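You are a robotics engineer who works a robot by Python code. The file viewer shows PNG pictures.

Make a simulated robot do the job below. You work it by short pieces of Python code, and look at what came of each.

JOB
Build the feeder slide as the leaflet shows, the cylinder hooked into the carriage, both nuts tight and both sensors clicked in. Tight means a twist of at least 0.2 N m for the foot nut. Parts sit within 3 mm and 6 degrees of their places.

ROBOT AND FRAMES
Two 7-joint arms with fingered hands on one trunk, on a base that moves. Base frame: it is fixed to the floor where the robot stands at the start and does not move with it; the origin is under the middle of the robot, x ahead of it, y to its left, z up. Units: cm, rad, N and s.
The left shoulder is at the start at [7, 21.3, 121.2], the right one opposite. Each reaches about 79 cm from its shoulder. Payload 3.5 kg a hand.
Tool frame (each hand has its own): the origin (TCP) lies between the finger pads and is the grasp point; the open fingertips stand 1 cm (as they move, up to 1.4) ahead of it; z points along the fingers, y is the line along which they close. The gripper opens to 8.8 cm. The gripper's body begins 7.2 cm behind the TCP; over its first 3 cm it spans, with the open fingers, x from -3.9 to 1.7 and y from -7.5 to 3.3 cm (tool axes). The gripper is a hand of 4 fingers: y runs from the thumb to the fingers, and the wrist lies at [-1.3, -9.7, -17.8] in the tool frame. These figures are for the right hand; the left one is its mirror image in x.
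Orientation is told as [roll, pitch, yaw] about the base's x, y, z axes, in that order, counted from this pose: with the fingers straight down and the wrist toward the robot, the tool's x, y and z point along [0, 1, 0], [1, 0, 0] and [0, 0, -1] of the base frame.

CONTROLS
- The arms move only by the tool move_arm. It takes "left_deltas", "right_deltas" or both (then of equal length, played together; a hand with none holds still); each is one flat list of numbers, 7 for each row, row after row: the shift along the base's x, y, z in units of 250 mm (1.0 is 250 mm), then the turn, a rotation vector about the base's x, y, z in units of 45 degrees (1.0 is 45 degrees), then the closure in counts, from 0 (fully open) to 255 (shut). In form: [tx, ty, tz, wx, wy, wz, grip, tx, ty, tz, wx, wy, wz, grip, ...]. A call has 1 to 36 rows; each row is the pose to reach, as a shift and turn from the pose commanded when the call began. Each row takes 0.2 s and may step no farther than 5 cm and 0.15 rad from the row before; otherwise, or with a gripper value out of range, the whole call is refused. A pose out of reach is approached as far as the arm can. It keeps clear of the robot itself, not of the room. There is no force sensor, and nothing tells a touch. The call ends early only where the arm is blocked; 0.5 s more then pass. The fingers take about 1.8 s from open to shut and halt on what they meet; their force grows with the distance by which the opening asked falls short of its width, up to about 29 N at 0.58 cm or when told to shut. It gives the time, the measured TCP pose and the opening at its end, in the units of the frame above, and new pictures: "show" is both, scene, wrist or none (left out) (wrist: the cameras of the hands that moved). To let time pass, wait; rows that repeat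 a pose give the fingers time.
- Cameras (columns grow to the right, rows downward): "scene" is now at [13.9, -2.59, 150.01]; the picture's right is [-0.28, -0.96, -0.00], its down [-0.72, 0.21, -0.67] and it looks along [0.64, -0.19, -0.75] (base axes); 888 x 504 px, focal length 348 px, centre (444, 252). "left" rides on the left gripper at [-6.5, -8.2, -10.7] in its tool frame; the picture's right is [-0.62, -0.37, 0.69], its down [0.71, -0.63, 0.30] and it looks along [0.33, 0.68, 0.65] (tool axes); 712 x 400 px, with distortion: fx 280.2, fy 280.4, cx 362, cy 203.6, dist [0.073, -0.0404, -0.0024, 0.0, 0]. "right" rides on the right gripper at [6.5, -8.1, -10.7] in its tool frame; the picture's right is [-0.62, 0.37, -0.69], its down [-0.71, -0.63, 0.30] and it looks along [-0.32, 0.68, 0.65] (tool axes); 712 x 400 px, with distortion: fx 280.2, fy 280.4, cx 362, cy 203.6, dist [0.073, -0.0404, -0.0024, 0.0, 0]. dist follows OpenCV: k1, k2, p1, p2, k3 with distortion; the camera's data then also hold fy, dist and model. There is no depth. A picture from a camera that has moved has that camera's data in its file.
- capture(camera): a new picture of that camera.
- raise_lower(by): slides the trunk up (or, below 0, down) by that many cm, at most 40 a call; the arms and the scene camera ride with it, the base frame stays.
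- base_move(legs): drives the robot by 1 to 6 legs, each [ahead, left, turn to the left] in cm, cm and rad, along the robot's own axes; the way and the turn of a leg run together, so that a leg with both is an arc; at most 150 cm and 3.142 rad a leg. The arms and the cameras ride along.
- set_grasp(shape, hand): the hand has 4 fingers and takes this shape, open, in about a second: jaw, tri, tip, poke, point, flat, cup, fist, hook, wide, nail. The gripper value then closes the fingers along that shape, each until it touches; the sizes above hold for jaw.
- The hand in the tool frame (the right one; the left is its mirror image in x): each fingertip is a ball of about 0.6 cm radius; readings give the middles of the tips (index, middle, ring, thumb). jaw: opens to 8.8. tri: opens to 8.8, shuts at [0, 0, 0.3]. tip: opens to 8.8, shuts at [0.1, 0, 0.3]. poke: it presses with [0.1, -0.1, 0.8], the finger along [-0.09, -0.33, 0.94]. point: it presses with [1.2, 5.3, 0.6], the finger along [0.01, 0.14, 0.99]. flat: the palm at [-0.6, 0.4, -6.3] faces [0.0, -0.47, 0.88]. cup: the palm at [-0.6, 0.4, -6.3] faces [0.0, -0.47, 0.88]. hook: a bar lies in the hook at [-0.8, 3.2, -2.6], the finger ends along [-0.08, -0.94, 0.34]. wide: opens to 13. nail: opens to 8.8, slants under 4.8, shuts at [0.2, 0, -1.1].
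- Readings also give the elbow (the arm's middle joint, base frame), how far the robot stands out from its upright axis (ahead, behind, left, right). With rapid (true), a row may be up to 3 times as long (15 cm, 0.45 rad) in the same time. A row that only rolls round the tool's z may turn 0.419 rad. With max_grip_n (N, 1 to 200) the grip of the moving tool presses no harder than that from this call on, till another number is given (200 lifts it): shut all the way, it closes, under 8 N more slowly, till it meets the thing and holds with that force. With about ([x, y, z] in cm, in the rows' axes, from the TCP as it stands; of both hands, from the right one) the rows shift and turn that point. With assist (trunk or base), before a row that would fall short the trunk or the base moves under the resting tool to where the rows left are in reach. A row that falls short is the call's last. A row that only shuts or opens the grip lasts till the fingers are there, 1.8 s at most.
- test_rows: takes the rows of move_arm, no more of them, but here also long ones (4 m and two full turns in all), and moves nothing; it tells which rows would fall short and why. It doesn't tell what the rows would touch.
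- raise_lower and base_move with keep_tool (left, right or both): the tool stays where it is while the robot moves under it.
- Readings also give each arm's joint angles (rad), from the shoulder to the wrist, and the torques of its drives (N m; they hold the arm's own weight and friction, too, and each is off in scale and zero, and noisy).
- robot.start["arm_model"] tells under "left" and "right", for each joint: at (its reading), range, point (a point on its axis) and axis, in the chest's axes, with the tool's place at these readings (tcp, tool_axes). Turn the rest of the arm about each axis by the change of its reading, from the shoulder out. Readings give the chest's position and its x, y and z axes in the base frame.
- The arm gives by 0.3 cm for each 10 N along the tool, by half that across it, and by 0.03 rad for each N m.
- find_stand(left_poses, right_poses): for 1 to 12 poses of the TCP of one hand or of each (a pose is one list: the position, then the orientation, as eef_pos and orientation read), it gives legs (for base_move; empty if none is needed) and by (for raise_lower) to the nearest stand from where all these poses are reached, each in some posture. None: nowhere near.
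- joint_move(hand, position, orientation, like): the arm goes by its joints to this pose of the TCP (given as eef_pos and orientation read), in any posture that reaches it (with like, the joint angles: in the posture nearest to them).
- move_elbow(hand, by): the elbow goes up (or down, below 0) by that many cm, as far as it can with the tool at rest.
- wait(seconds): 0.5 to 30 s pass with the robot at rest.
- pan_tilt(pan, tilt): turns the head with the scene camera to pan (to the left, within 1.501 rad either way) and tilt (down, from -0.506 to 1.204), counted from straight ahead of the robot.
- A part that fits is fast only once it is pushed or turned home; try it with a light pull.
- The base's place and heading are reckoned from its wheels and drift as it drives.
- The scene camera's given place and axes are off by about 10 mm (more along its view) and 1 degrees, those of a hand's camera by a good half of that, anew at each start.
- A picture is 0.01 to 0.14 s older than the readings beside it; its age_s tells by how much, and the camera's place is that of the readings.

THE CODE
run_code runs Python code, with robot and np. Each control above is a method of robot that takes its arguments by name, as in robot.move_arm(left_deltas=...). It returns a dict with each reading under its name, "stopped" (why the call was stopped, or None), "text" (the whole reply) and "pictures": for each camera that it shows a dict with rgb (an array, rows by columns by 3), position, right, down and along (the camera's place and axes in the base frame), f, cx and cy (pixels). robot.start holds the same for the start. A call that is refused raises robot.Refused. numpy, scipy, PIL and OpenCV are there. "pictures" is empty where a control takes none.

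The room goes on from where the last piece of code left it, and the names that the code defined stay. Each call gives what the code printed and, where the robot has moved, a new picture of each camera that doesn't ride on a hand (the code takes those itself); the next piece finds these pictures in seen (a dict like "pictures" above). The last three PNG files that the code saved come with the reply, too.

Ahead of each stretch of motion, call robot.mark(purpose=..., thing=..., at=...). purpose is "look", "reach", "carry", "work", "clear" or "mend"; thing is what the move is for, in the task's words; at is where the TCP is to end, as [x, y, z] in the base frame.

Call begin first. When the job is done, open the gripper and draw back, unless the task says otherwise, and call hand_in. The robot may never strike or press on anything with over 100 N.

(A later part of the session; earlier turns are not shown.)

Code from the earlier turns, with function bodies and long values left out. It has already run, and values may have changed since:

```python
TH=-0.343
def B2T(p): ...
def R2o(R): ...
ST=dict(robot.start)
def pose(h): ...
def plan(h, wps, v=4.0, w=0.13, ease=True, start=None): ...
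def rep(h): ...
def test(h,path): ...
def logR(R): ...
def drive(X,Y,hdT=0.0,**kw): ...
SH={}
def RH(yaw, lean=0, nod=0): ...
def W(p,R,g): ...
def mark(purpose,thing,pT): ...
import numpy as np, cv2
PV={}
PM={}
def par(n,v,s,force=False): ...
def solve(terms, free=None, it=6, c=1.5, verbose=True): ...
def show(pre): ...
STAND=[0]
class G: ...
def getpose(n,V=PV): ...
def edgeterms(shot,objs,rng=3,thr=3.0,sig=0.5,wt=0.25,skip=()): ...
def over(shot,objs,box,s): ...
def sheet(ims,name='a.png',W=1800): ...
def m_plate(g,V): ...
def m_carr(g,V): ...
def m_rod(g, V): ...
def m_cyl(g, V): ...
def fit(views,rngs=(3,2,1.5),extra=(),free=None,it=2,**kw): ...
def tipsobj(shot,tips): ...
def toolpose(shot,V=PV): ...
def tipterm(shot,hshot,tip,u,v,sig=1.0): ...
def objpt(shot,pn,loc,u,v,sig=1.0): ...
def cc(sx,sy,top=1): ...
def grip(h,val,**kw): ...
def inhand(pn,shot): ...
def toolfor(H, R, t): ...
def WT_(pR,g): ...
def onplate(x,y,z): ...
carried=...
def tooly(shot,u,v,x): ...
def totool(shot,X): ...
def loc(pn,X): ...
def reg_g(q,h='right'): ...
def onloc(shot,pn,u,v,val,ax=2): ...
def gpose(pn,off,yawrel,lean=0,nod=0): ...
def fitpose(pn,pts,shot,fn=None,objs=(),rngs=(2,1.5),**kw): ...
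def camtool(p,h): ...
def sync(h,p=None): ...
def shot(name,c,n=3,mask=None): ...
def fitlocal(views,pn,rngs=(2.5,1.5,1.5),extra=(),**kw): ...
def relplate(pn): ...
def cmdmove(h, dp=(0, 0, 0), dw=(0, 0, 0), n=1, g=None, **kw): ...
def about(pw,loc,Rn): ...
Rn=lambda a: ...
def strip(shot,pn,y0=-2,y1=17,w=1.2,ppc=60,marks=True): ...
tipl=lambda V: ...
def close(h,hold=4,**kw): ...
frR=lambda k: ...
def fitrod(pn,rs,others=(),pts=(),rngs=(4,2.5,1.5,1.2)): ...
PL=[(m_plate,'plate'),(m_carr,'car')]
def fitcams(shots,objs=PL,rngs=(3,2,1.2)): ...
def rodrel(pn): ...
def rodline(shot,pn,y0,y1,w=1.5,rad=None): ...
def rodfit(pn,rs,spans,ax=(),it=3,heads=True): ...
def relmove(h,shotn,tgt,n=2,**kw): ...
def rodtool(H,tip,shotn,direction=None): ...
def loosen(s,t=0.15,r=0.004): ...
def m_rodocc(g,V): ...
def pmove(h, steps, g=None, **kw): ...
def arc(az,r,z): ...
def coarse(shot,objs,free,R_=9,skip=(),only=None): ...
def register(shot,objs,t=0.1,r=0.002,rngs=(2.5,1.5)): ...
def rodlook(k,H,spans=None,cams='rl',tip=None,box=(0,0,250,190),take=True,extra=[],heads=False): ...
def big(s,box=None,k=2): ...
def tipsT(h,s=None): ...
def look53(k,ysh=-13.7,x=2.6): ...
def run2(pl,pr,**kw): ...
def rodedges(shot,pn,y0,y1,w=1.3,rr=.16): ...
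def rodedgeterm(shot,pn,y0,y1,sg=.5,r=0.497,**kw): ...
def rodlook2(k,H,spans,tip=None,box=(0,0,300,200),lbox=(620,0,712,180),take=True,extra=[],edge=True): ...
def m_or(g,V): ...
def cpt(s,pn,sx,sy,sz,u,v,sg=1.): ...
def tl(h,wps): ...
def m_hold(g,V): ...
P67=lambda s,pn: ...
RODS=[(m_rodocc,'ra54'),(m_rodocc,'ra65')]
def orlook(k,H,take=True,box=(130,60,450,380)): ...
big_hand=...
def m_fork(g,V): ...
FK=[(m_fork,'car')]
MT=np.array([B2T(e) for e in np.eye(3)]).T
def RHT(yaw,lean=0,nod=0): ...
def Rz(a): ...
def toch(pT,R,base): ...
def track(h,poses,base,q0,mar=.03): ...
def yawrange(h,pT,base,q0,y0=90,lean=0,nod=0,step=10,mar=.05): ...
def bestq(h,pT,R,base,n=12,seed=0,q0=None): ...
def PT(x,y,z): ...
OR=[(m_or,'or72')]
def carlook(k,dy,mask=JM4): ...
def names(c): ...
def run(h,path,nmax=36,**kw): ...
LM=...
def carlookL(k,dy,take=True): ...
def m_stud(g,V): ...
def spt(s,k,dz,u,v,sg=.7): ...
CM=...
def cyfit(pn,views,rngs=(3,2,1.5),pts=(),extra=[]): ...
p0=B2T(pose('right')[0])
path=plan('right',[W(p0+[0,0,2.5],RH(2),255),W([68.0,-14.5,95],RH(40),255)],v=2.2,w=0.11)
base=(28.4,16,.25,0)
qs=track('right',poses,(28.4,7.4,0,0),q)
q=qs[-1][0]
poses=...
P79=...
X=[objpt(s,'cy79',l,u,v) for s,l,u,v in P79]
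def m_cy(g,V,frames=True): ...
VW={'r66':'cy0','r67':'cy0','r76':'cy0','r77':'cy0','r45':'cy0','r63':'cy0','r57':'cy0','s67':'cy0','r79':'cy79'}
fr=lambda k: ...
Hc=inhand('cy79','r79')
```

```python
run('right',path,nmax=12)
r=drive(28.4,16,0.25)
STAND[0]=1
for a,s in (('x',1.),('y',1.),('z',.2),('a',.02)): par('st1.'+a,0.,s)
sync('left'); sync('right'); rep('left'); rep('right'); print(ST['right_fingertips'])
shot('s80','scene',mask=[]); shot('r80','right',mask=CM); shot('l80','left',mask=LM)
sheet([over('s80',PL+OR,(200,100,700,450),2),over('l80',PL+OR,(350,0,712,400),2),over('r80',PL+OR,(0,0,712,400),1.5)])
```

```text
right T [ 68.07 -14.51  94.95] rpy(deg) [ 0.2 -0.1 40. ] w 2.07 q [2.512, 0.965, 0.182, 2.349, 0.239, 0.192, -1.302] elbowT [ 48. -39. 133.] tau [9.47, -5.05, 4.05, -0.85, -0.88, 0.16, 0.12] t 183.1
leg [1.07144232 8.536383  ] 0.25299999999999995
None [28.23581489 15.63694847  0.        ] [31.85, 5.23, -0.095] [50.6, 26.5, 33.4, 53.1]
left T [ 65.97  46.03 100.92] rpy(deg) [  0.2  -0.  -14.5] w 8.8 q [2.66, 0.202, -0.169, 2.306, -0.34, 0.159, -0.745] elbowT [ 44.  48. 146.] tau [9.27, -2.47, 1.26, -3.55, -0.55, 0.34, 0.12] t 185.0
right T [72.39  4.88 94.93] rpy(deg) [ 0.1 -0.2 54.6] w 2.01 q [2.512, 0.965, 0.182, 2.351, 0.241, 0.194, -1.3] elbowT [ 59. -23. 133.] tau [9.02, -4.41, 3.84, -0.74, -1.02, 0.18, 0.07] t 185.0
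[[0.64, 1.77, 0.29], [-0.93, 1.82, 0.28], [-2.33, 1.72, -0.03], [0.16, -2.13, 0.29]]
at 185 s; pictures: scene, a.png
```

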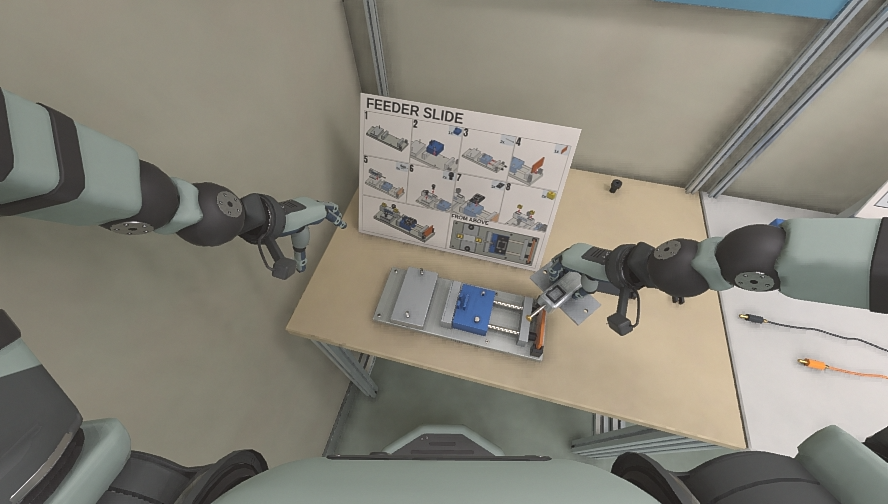

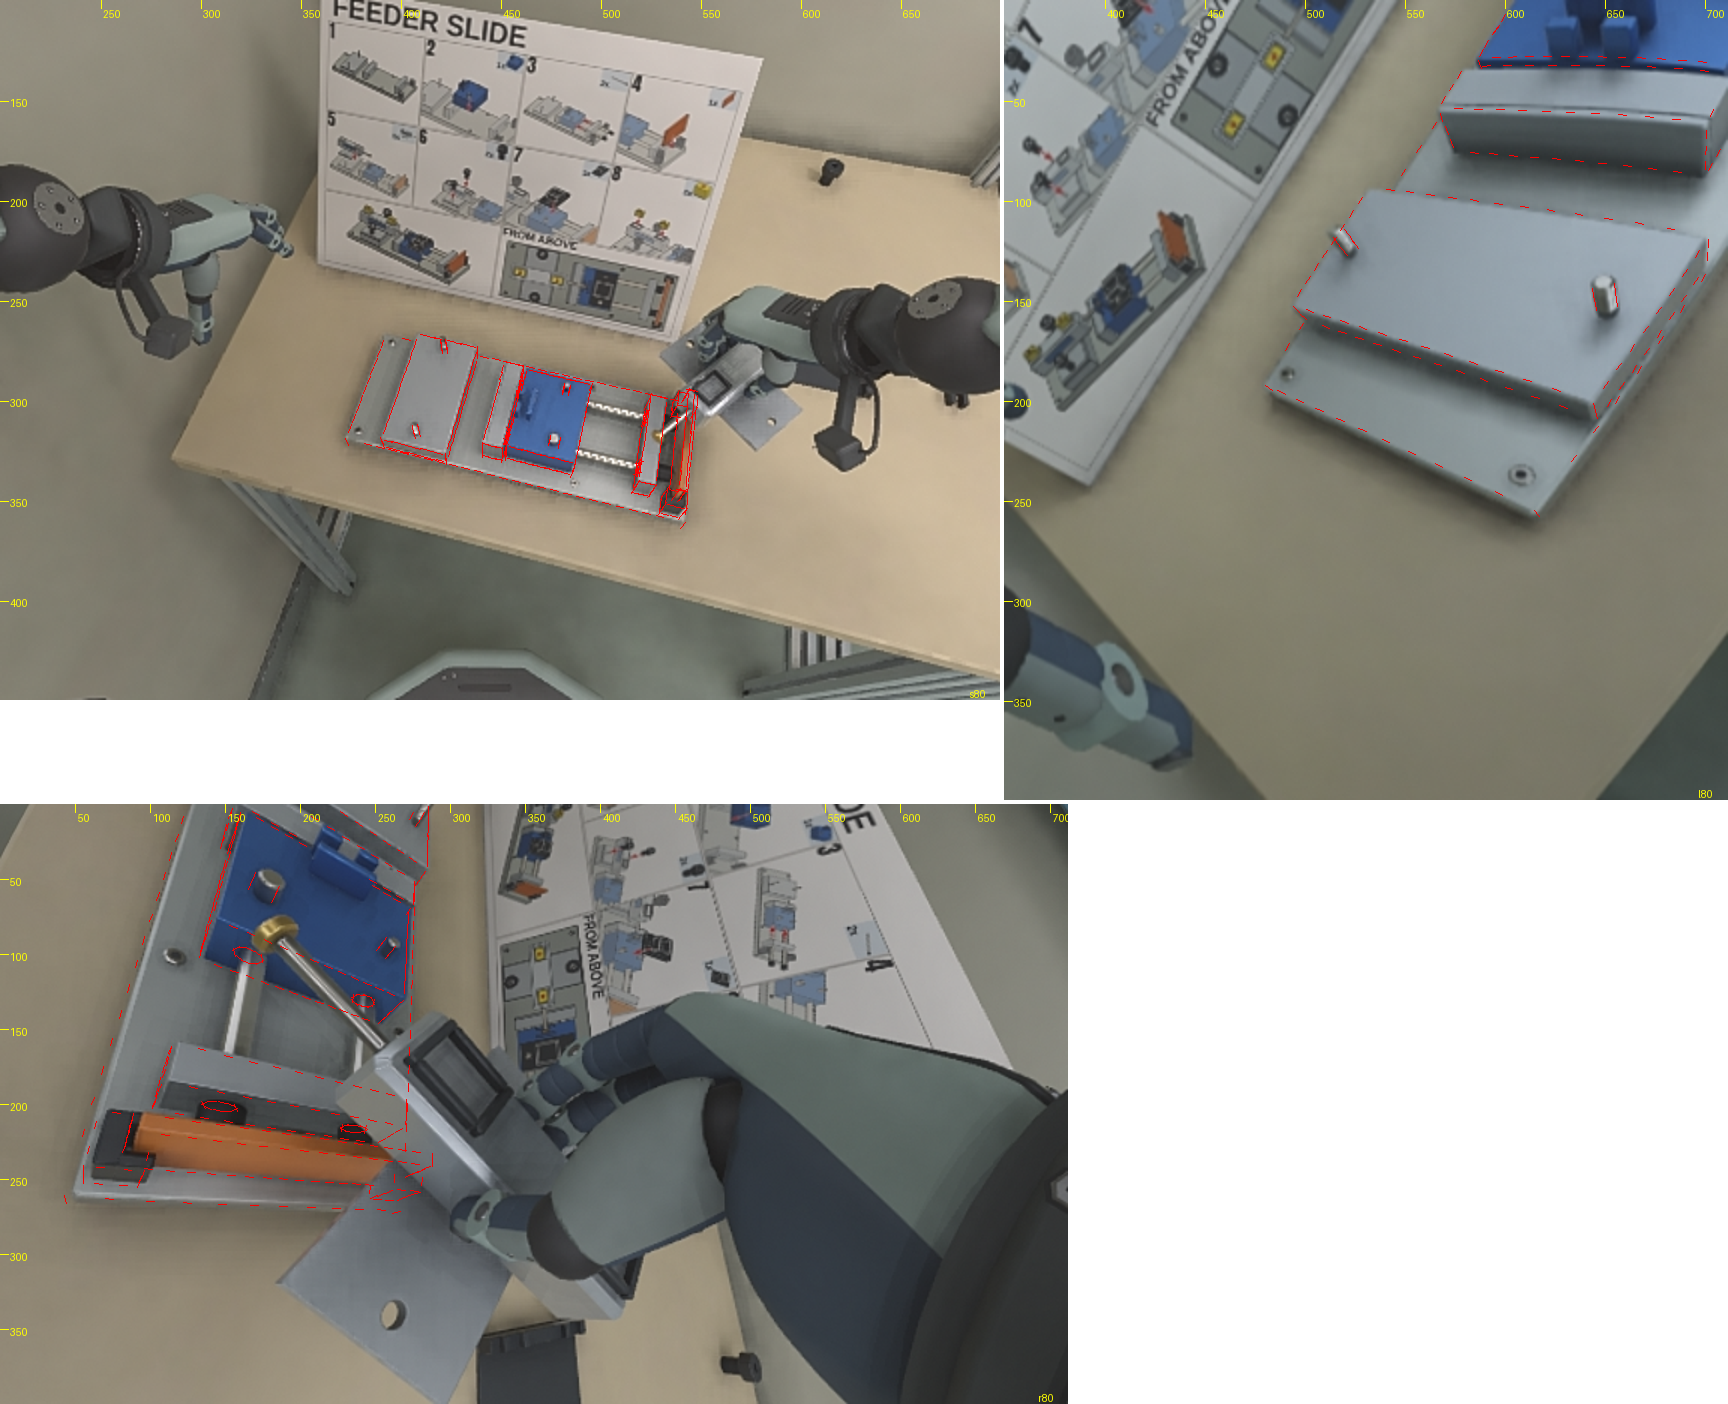

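```python
carried('cy80',Hc,'r80',sig=(.3,.3,.3,.05,.05,.1))
O80={'s80':PL+RODS+OR+[(m_cy,'cy80')],'l80':PL+RODS+OR,'r80':PL+RODS+OR+[(m_cy,'cy80')]}
frs=lambda k:k.startswith(('st1.','s80.','l80.','r80.'))
for s in ('s80','l80','r80'): loosen(s,.1,.002)
coarse('r80',O80['r80'],frs,only=(0,1,4))
for rg in (3,2,1.5):
    carried('cy80',Hc,'r80',sig=(.3,.3,.3,.05,.05,.1))
    solve(sum([edgeterms(s,O,rg,skip=('foot','hole','body','frame','pist','disc')) for s,O in O80.items()],[]),free=frs,it=2,verbose=rg==1.5)
show('st1.'); show('r80.'); show('l80.'); show('s80.')
carried('cy80',Hc,'r80',sig=(.3,.3,.3,.05,.05,.1)); cyfit('cy80',['r80'],rngs=(2,1.5)); Hc=inhand('cy80','r80'); print(Hc[0].round(3),Hc[1].round(2))
def corr(h,s):
    # map from true table frame to the readings' table frame, from shot s taken at the present pose
    Rt,ot=toolpose(s); p_,R_=pose(h); Rr=MT@R_; A=Rr@Rt.T; w_=logR(A); A=Rz(w_[2]); return A,B2T(p_)-A@ot
CR={'right':corr('right','r80'),'left':corr('left','l80')}; print(CR['right'][1],logR(CR['right'][0]))
def WC(h,pT,R_,g): A,b=CR[h]; return WT_((A@np.array(pT,float)+b,A@R_),g)
Rp,tp=getpose('plate')
tg=toolfor(Hc,Rp,PT(0,9.96,5.2)); print(tg[0],np.degrees(logR(tg[1]@RHT(180).T)))
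def Rmid(R_,deg): return Rz(np.radians(deg))@R_
path=plan('right',[WC('right',[70.5,17,95.5],Rmid(tg[1],-70),255),WC('right',tg[0]+[0.2,-1.5,2.6],Rmid(tg[1],-8),255),WC('right',tg[0],tg[1],255)],v=2.5,w=0.125)
print(len(path),[ (B2T(a).round(1).tolist(),round(np.degrees(R2o(b)[2]-TH))) for a,b,c in path]); test('right',path+[WC('right',tg[0]-[0,0,3.2],tg[1],255)])
```

```text
n 580 median|r| 0.57 rms 1.03
st1.x=-0.09(0.07) st1.y=-0.11(0.07) st1.z=-0.13(0.07) st1.a=-0.0030(0.0015)
r80.t0=-0.06(0.07) r80.r0=0.0004(0.0016) r80.t1=0.02(0.07) r80.r1=-0.0002(0.0017) r80.t2=0.12(0.07) r80.r2=0.0012(0.0015)
l80.t0=0.06(0.07) l80.r0=0.0015(0.0018) l80.t1=-0.03(0.07) l80.r1=-0.0002(0.0019) l80.t2=-0.16(0.07) l80.r2=-0.0001(0.0017)
s80.t0=-0.00(0.08) s80.r0=-0.0001(0.0014) s80.t1=0.01(0.08) s80.r1=-0.0002(0.0013) s80.t2=0.01(0.08) s80.r2=-0.0001(0.0016)
[[ 0.033 -0.999 -0.005]
 [-0.999 -0.033 -0.01 ]
 [ 0.01   0.006 -1.   ]] [-0.33 -0.17  2.57]
[ 0.1907136  -0.02477922  0.01018566] [0.         0.         0.00180242]
[67.73974503 31.07899399 91.29708436] [ 0.32535372 -0.55718828  2.52372207]
20 [([72.3, 5.7, 95.0], 58), ([72.1, 7.2, 95.2], 65), ([71.9, 8.6, 95.3], 72), ([71.7, 10.1, 95.4], 79), ([71.5, 11.5, 95.4], 86), ([71.3, 13.0, 95.5], 93), ([71.1, 14.4, 95.5], 100), ([70.9, 15.9, 95.5], 107), ([70.6, 17.3, 95.5], 114), ([70.4, 18.7, 95.5], 120), ([70.1, 20.2, 95.4], 127), ([69.7, 21.6, 95.4], 134), ([69.4, 23.1, 95.2], 141), ([69.1, 24.5, 95.1], 148), ([68.8, 25.9, 94.8], 155), ([68.5, 27.3, 94.6], 162), ([68.3, 28.6, 94.2], 169), ([68.0, 29.9, 93.8], 176), ([67.9, 30.8, 92.2], 180), ([67.9, 31.2, 91.3], 183)]
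every row is in reach
right fingertips at the last pose, as now bent (base frame): [[72.4, 6.4, 87.8], [72.9, 7.9, 87.8], [73.3, 9.2, 88.1], [76.3, 5.8, 87.9]]
at 185 s; pictures: scene
```

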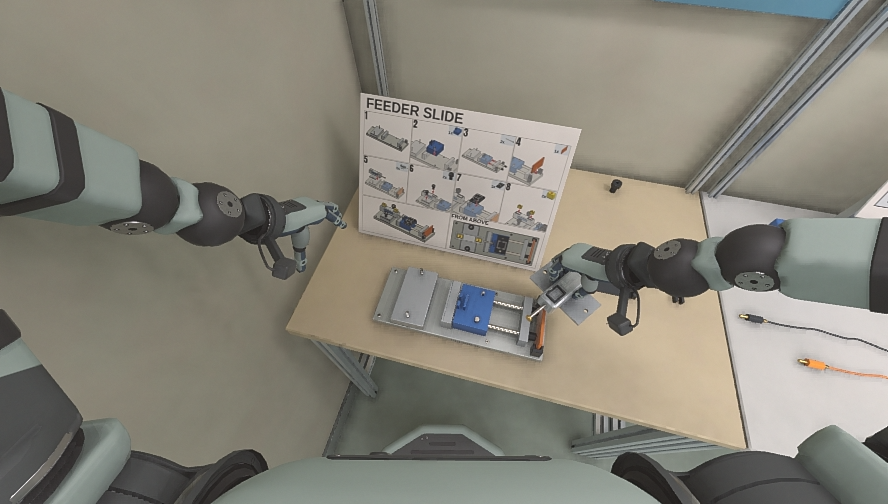

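```python
run('right',path,nmax=22); print(ST['right_fingertips'])
def cylook(k,H,take=True,lm=None):
    pn=f'cy{k}'; r,l,s=f'r{k}',f'l{k}',f's{k}'
    if take: shot(r,'right',mask=CM); shot(l,'left',mask=LM+(lm or [])); shot(s,'scene',mask=[])
    sig=(.15,.15,.15,.02,.02,.03); carried(pn,H,r,sig=sig)
    O=PL+FK+[(m_stud,'plate')]+RODS+OR+[(m_cy,pn)]; sk=('foot','hole','body','frame','pist','disc')
    for v in (r,l):
        loosen(v,.12,.002); fr=lambda k:k.startswith(v+'.')
        d=coarse(v,O,fr,only=(0,1,2,3),R_=7)
        for rg in (2.5,1.5):
            carried(pn,H,r,sig=sig); solve(edgeterms(v,O,rg,skip=sk),free=fr,it=2,verbose=False)
        print(v,d,np.round([PV[f'{v}.t{i}'] for i in range(3)],2))
    carried(pn,H,r,sig=sig); cyfit(pn,[r],rngs=(3,2,1.5),extra=PL)
    relplate(pn); H=inhand(pn,r); print(H[0].round(3).tolist(),H[1].round(2))
    R_,t_=getpose(pn); print('holes',[loc('plate',t_+R_@[a*4.76,0,0]) for a in (-1,1)],'disc',loc('plate',t_+R_@[0,-9.58,2.16]))
    sheet([over(r,O,(100,0,470,400),2.7),over(l,O,(470,0,712,270),3.2)]); return H
Hc2=cylook(81,Hc)
```

```text
right T [67.71 31.27 91.43] rpy(deg) [  -0.3    0.6 -177.3] w 1.99 q [1.906, -0.281, 0.476, 1.178, -0.131, -1.232, -2.311] elbowT [ 65.  13. 127.] tau [16.1, 2.3, 2.01, -4.69, -0.48, -0.39, 0.02] t 190.0
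[[0.45, 1.7, 0.28], [-0.9, 1.72, 0.35], [-2.33, 1.72, -0.03], [-0.16, -2.0, 0.24]]
r81 [-4.5 -1. ] [-0.06  0.15  0.09]
l81 [-0.5  4.5] [ 0.12 -0.24 -0.01]
cy81 in plate [-0.01   9.893  5.269] deg [-0.43  0.1   0.36]
[[0.026, -1.0, -0.011], [-1.0, -0.026, -0.011], [0.011, 0.011, -1.0]] [-0.34 -0.21  2.47]
holes [array([-4.77,  9.86,  5.28]), array([4.75, 9.92, 5.26])] disc [0.05 0.33 7.5 ]
at 190 s; pictures: scene, a.png
```

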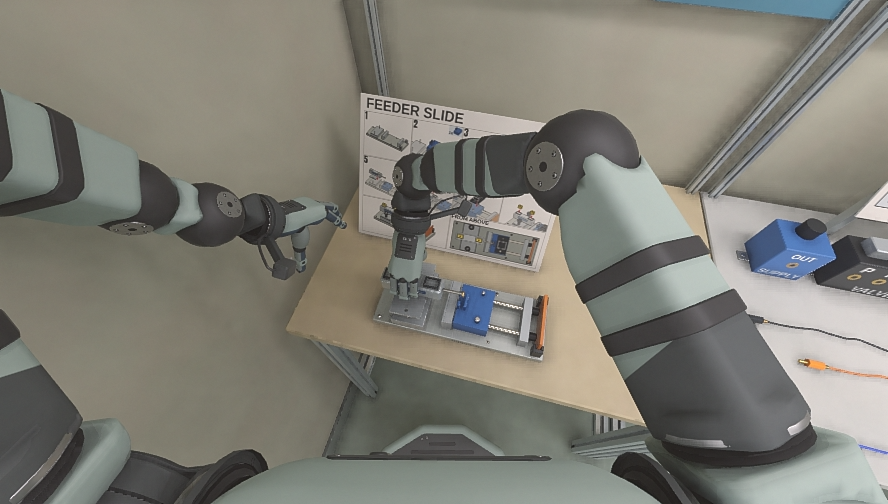

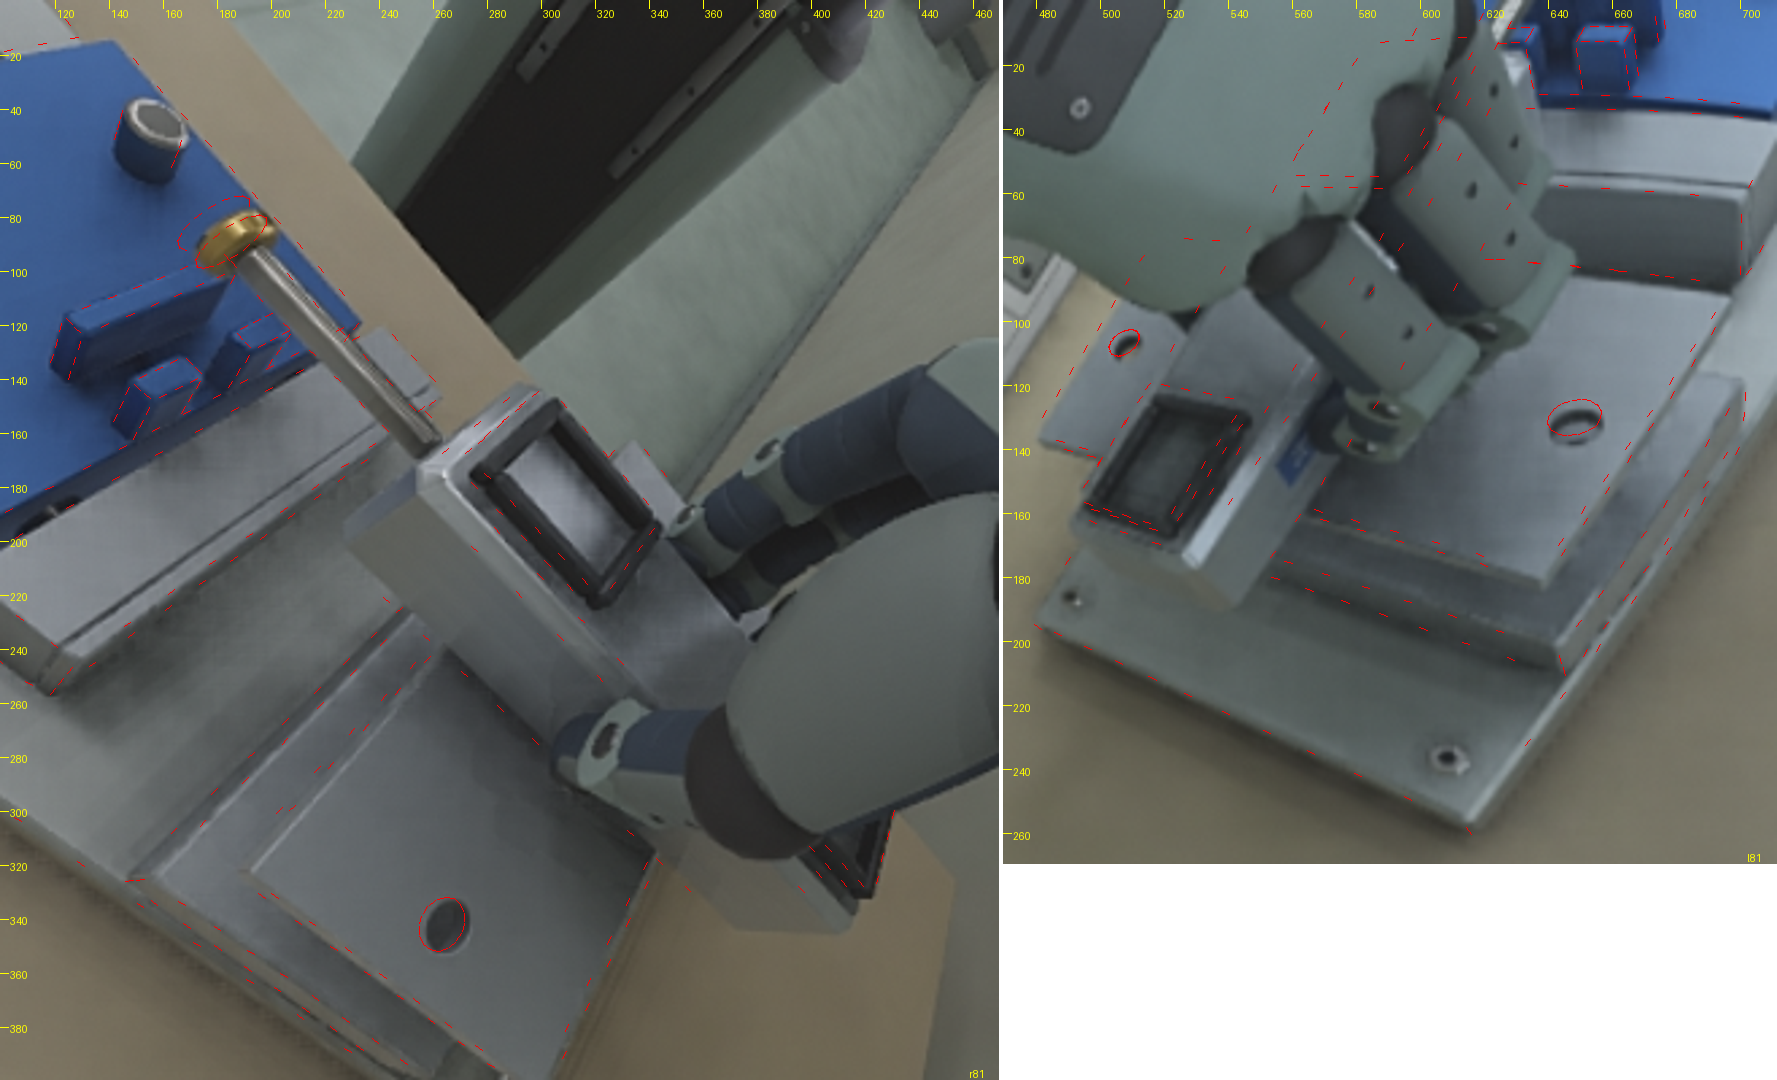

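```python
LX=[[(470,0),(625,0),(640,50),(652,90),(635,110),(618,120),(600,148),(570,145),(562,120),(545,95),(520,100),(470,75)]]
SH['l81']['mask']=LM+LX
def cyrefit(k,P,rngs=(2,1.5),prior=None):
    pn=f'cy{k}'; r,l=f'r{k}',f'l{k}'; sig=(.4,.4,.4,.06,.06,.06)
    carried(pn,prior or Hc,r,sig=sig)
    O=PL+FK+[(m_stud,'plate')]+RODS+OR+[(m_cy,pn)]
    X=[objpt(s,pn,a,u,v) for s,a,u,v in P]
    if X: solve(X,free=lambda k:k.startswith(pn+'.'),c=100,verbose=False)
    for rg in rngs: solve(X+edgeterms(r,O,rg,skip=('pist',))+edgeterms(l,O,rg,skip=('pist',)),free=lambda k:k.startswith((pn+'.',r+'.',l+'.')),it=2,verbose=False,c=4)
    print([f(PV).round(1).tolist() for f in X])
    relplate(pn); H=inhand(pn,r); print(H[0].round(3).tolist(),H[1].round(2))
    R_,t_=getpose(pn); print('holes',[loc('plate',t_+R_@[a*4.76,0,0]) for a in (-1,1)],'disc',loc('plate',t_+R_@[0,-9.58,2.16]))
    sheet([over(r,O,(100,0,470,400),2.7),over(l,O,(470,0,712,270),3.2)]); return H
ft=PV['Z.ft']
Hc2=cyrefit(81,[('r81',[4.79,0,ft],264.5,342),('r81',[0,-9.58,2.16],187,89),('r81',[5.77,-2.97,ft],192.5,321.5),('r81',[-5.77,-2.97,ft],335,163.5),('l81',[-4.79,0,ft],648.5,132),('l81',[4.79,0,ft],508,107),('l81',[-5.77,2.97,ft],638,180.5)])
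```

```text
[[0.8, 0.8], [0.3, 0.3], [-1.2, 1.0], [-1.0, -1.4], [0.1, 1.0], [0.1, 1.4], [-0.2, 0.6]]
cy81 in plate [-0.067 10.04   5.177] deg [-1.11 -0.19  0.23]
[[0.029, -0.999, -0.021], [-1.0, -0.029, -0.006], [0.006, 0.021, -1.0]] [-0.49 -0.18  2.6 ]
holes [array([-4.83, 10.02,  5.16]), array([ 4.69, 10.06,  5.19])] disc [-0.04  0.5   7.52]
at 190 s; pictures: a.png
```

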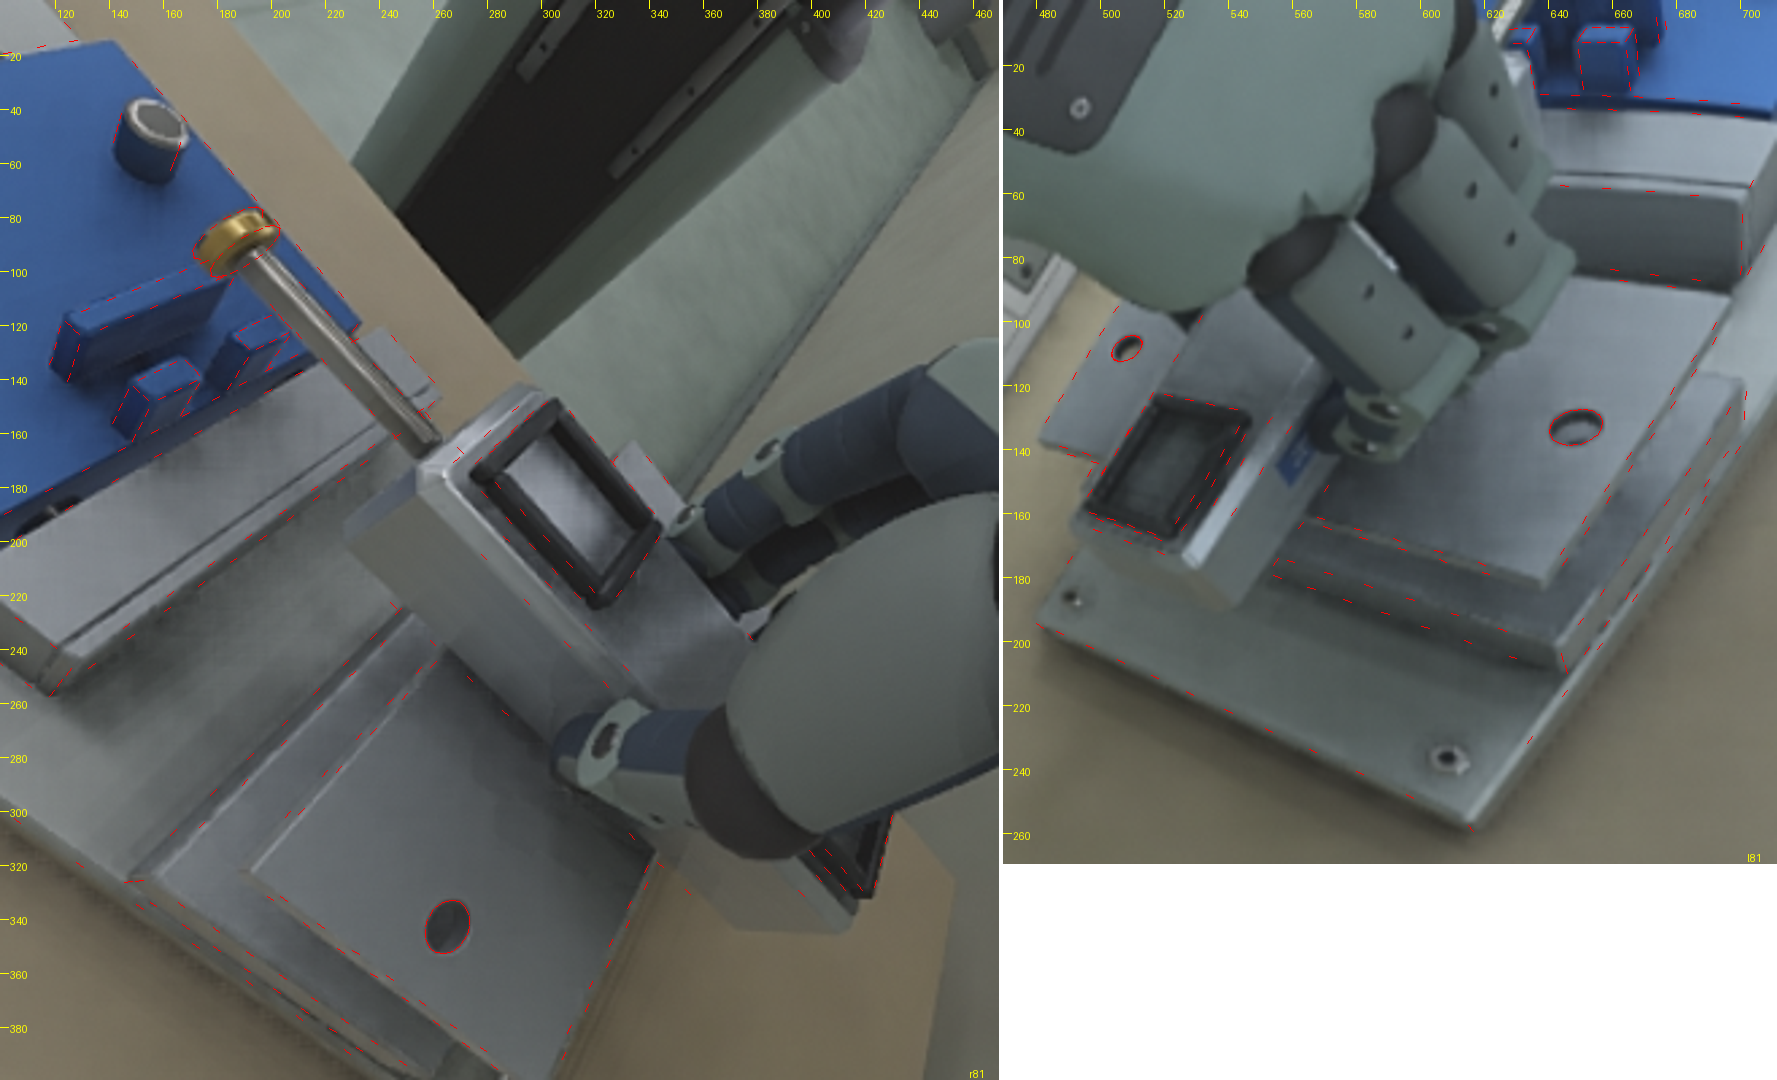

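```python
def m_stud2(g,V):
    m_stud(g,V)
    for k in 'nf':
        c=np.array([V['S.x'+k],V['S.y'+k],V['P.ph']]); g.circ(c+[0,0,V['S.h']],2,V['S.r']-.05,12,'top'); g.circ(c,2,V['S.r'],12,'top')
SO=[(m_stud2,'plate')]
sheet([over('l80',SO,(635,128,668,165),12),over('l80',SO,(503,105,536,135),12),over('l78',SO,(522,305,572,345),9),over('l77',SO,(555,345,605,385),9),over('r74',SO,(335,80,375,115),11),over('r80',SO,(265,0,300,25),12),over('l76',SO,(578,318,612,348),12),over('l76',SO,(472,265,506,295),12)])
```

```text
at 190 s; pictures: a.png
```

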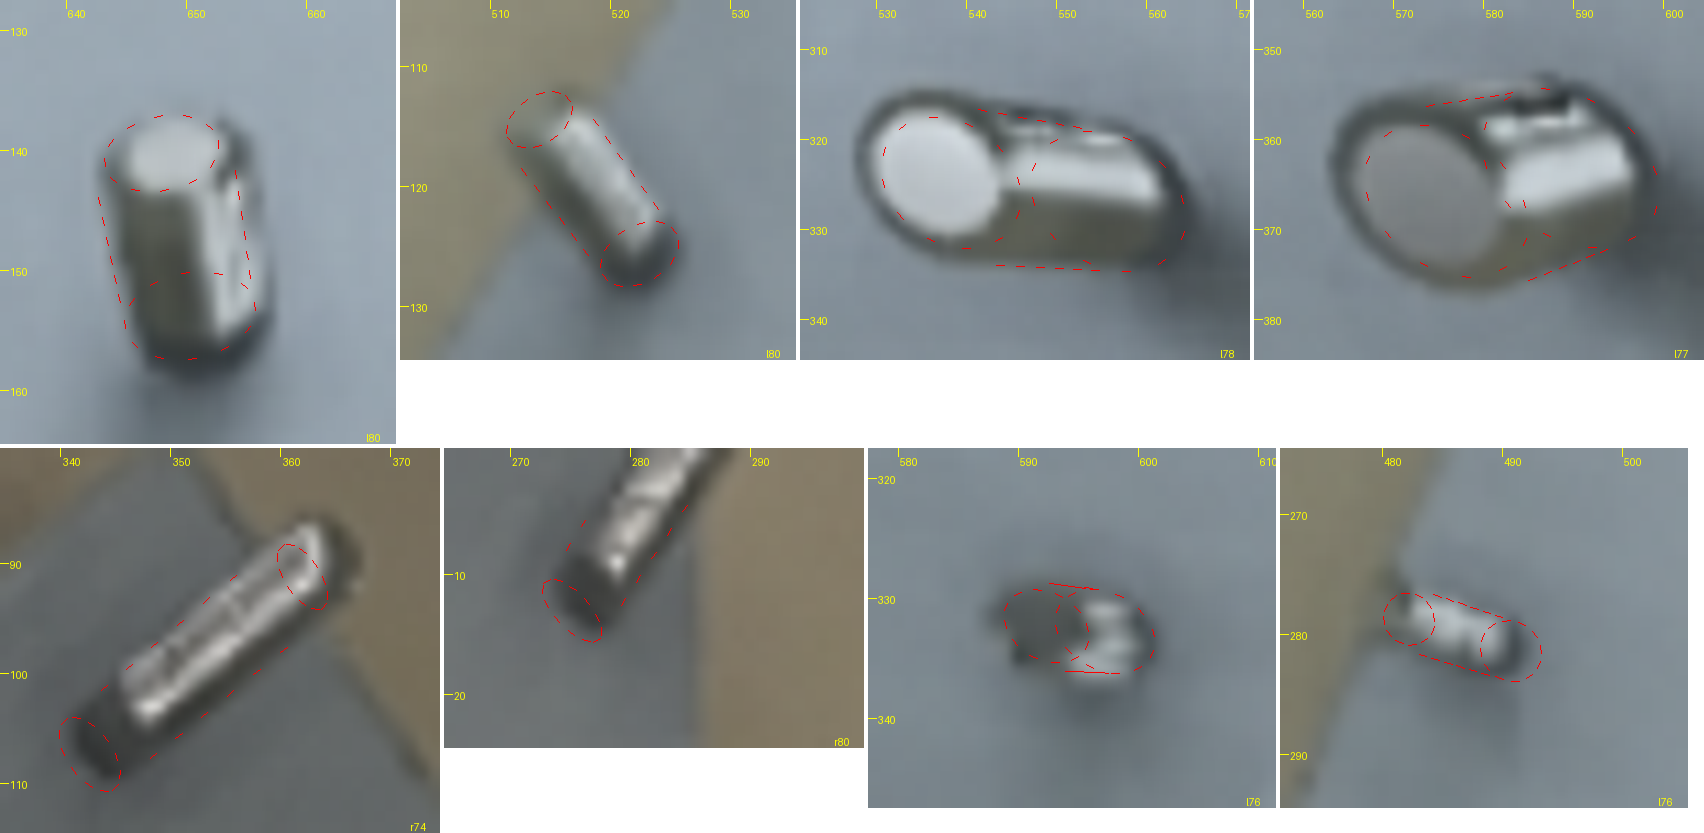

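```python
PV['S.h']=PM['S.h']=2.3; Hc=Hc2
mark('work','cylinder down over the studs, disc into the fork',PT(0,9.5,4.65))
tg=toolfor(Hc,Rp,PT(-0.01,9.96,4.6)); relmove('right','r81',tg,n=3); print(ST['right_fingertips'])
def cylook2(k,rngs=(3,2,1.5)):
    r,l=f'r{k}',f'l{k}'; shot(r,'right',mask=CM); shot(l,'left',mask=LM+LX); pn=f'cy{k}'
    O=PL+FK+[(m_stud,'plate')]+RODS+OR+[(m_cy,pn)]; sk=('foot','hole','body','frame','pist','disc'); sig=(.15,.15,.15,.02,.02,.03)
    carried(pn,Hc,r,sig=sig)
    for v in (r,l):
        loosen(v,.12,.002); fr=lambda k:k.startswith(v+'.')
        d=coarse(v,O,fr,only=(0,1,2,3),R_=7)
        for rg in (2.5,1.5):
            carried(pn,Hc,r,sig=sig); solve(edgeterms(v,O,rg,skip=sk),free=fr,it=2,verbose=False)
        print(v,d,np.round([PV[f'{v}.t{i}'] for i in range(3)],2))
    return cyrefit(k,[],rngs=rngs)
Hc2=cylook2(82)
```

```text
right T [67.97 30.96 90.75] rpy(deg) [  -1.4    0.1 -177.7] w 1.99 q [1.89, -0.267, 0.471, 1.182, -0.141, -1.215, -2.323] elbowT [ 65.  12. 127.] tau [16.27, 1.95, 2.43, -4.92, -0.49, -0.39, 0.01] t 191.1
[[0.45, 1.7, 0.28], [-0.9, 1.72, 0.35], [-2.33, 1.72, -0.03], [-0.16, -2.0, 0.24]]
r82 [-2.  3.] [-0.09 -0.05  0.04]
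l82 [0.5 3. ] [ 0.12 -0.23  0.  ]
[]
cy82 in plate [0.076 9.887 4.573] deg [-0.01  0.2   0.01]
[[0.024, -0.999, -0.022], [-1.0, -0.024, -0.004], [0.004, 0.022, -1.0]] [-0.5  -0.18  2.61]
holes [array([-4.68,  9.89,  4.59]), array([4.84, 9.89, 4.56])] disc [0.09 0.31 6.73]
at 191 s; pictures: scene, a.png
```

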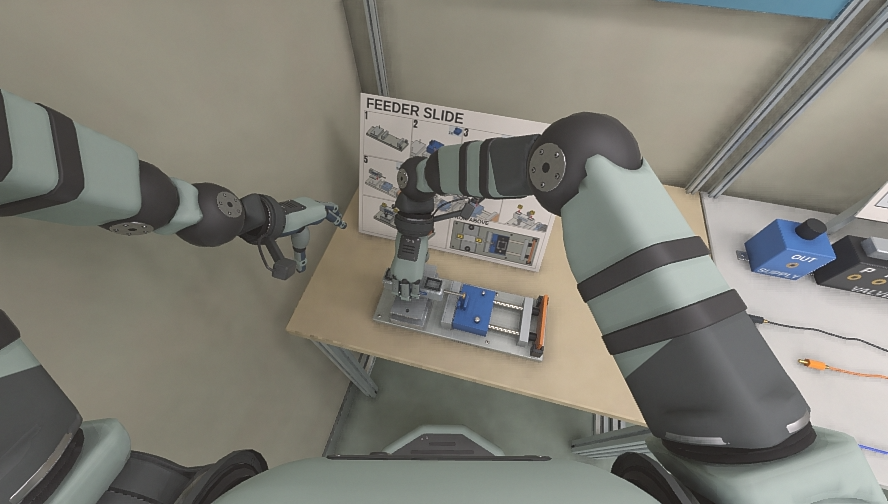

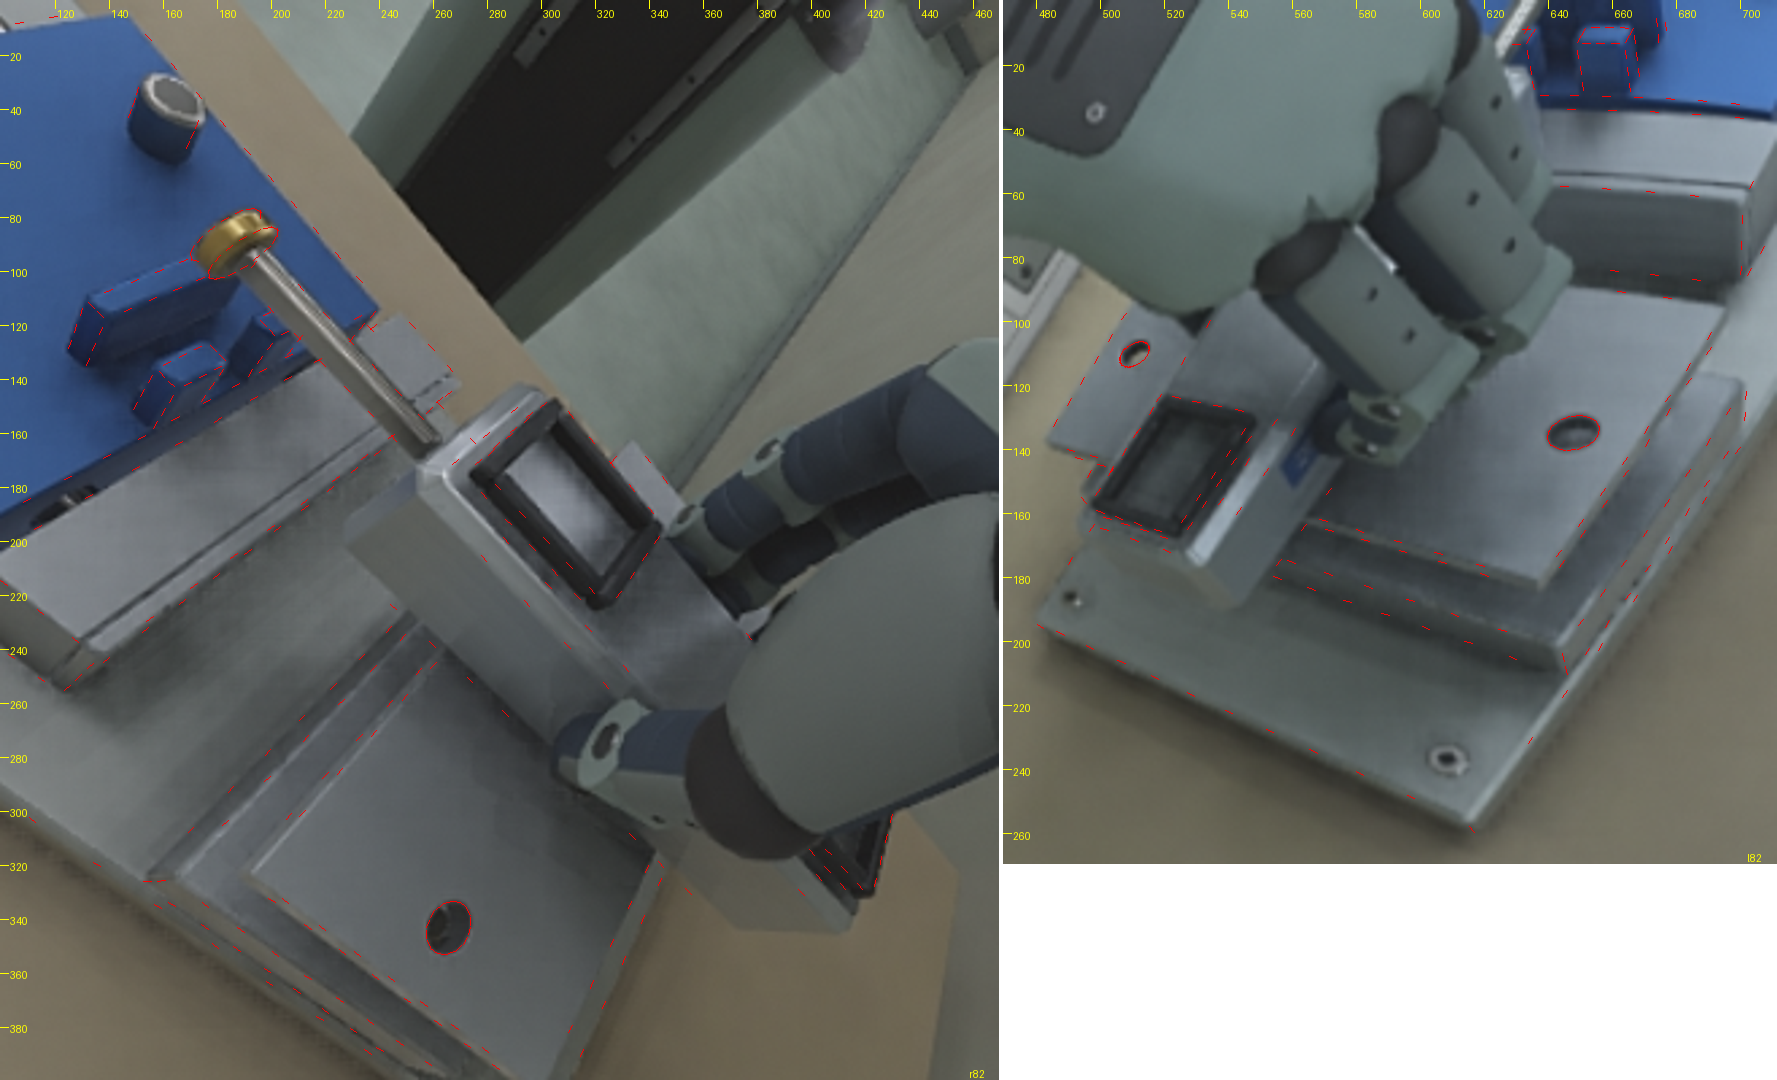

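```python
Hc=Hc2
pmove('right',[[-0.08,0.07,-0.05],[-0.08,0.07,-0.25],[-0.08,0.07,-0.5],[-0.08,0.07,-0.72]]); print(ST['right_fingertips'])
Hc2=cylook2(83)
```

```text
right T [67.81 30.94 90.05] rpy(deg) [  -1.4    0.1 -177.6] w 2.03 q [1.873, -0.274, 0.463, 1.175, -0.143, -1.204, -2.327] elbowT [ 65.  13. 126.] tau [15.92, 1.24, 2.08, -4.23, -0.49, -0.47, 0.06] t 192.2
[[0.5, 1.67, 0.36], [-0.9, 1.72, 0.35], [-2.33, 1.72, -0.03], [-0.16, -2.0, 0.24]]
r83 [-2.   0.5] [-0.06  0.02 -0.  ]
l83 [0.  3.5] [ 0.11 -0.23  0.01]
[]
cy83 in plate [-0.066  9.92   3.84 ] deg [ 0.14  0.22 -0.24]
[[0.032, -0.999, -0.02], [-0.999, -0.032, -0.004], [0.003, 0.02, -1.0]] [-0.48 -0.18  2.61]
holes [array([-4.83,  9.94,  3.86]), array([4.69, 9.9 , 3.82])] disc [-0.1   0.33  5.98]
at 192 s; pictures: scene, a.png
```

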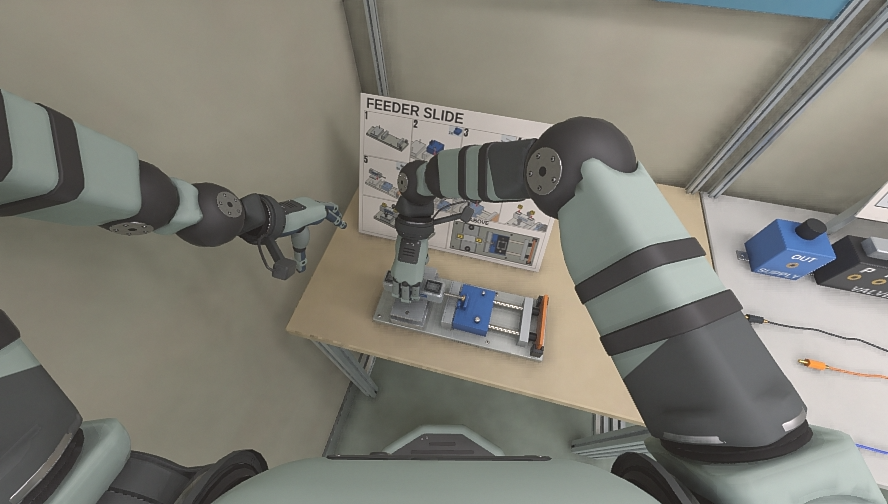

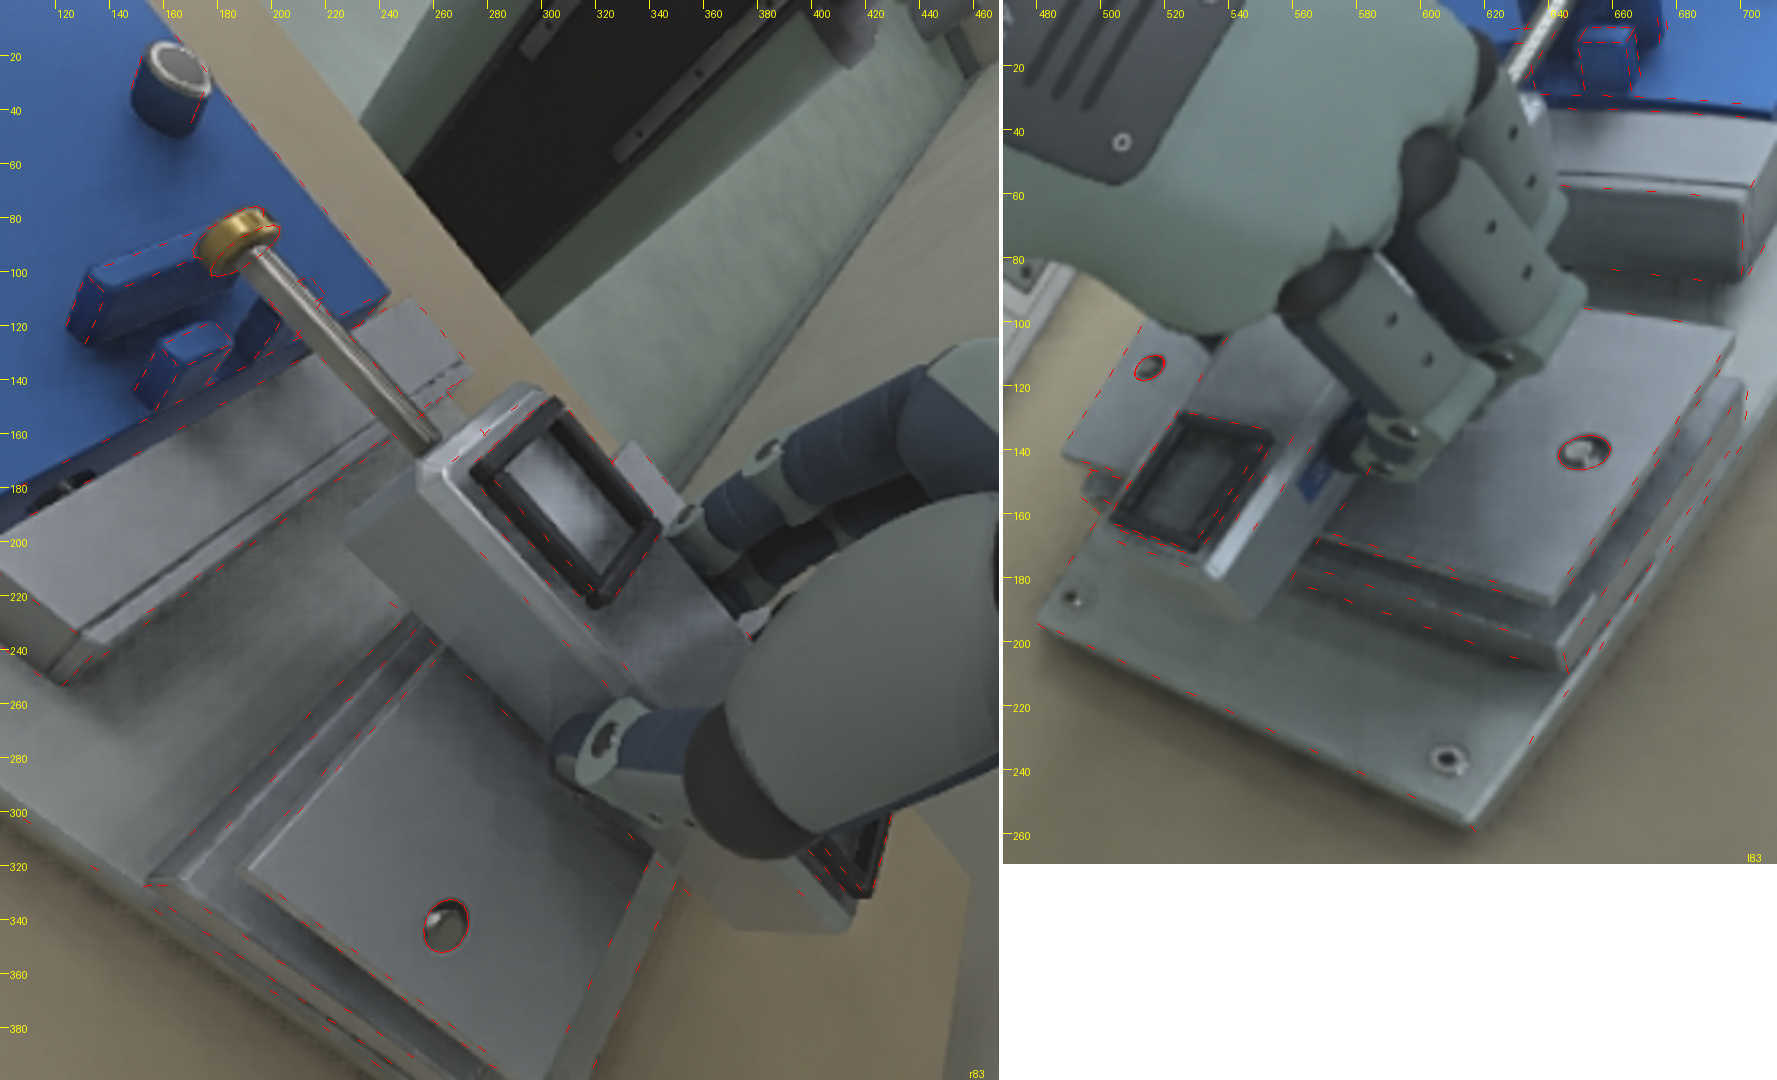

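```python
Hc=Hc2
pmove('right',[[0.03,0.04,-0.3],[0.04,0.05,-0.7],[0.04,0.05,-1.05]]); print(ST['right_fingertips'])
Hc2=cylook2(84)
```

```text
right T [67.92 31.04 88.97] rpy(deg) [  -1.3    0.1 -177.5] w 2.03 q [1.841, -0.284, 0.447, 1.143, -0.145, -1.204, -2.332] elbowT [ 65.  13. 126.] tau [15.27, 0.9, 2.1, -4.9, -0.45, -0.42, 0.09] t 193.2
[[0.5, 1.67, 0.36], [-0.9, 1.72, 0.35], [-2.33, 1.72, -0.03], [0.0, -2.13, 0.24]]
r84 [-3.  2.] [-0.1   0.01  0.06]
l84 [0.5 3. ] [ 0.12 -0.18  0.08]
[]
cy84 in plate [0.006 9.939 2.771] deg [-0.45  0.19 -0.67]
[[0.041, -0.999, -0.03], [-0.999, -0.041, -0.004], [0.002, 0.03, -1.0]] [-0.43 -0.19  2.62]
holes [array([-4.75,  9.99,  2.79]), array([4.77, 9.88, 2.76])] disc [-0.1   0.38  5.01]
at 193 s; pictures: scene, a.png
```

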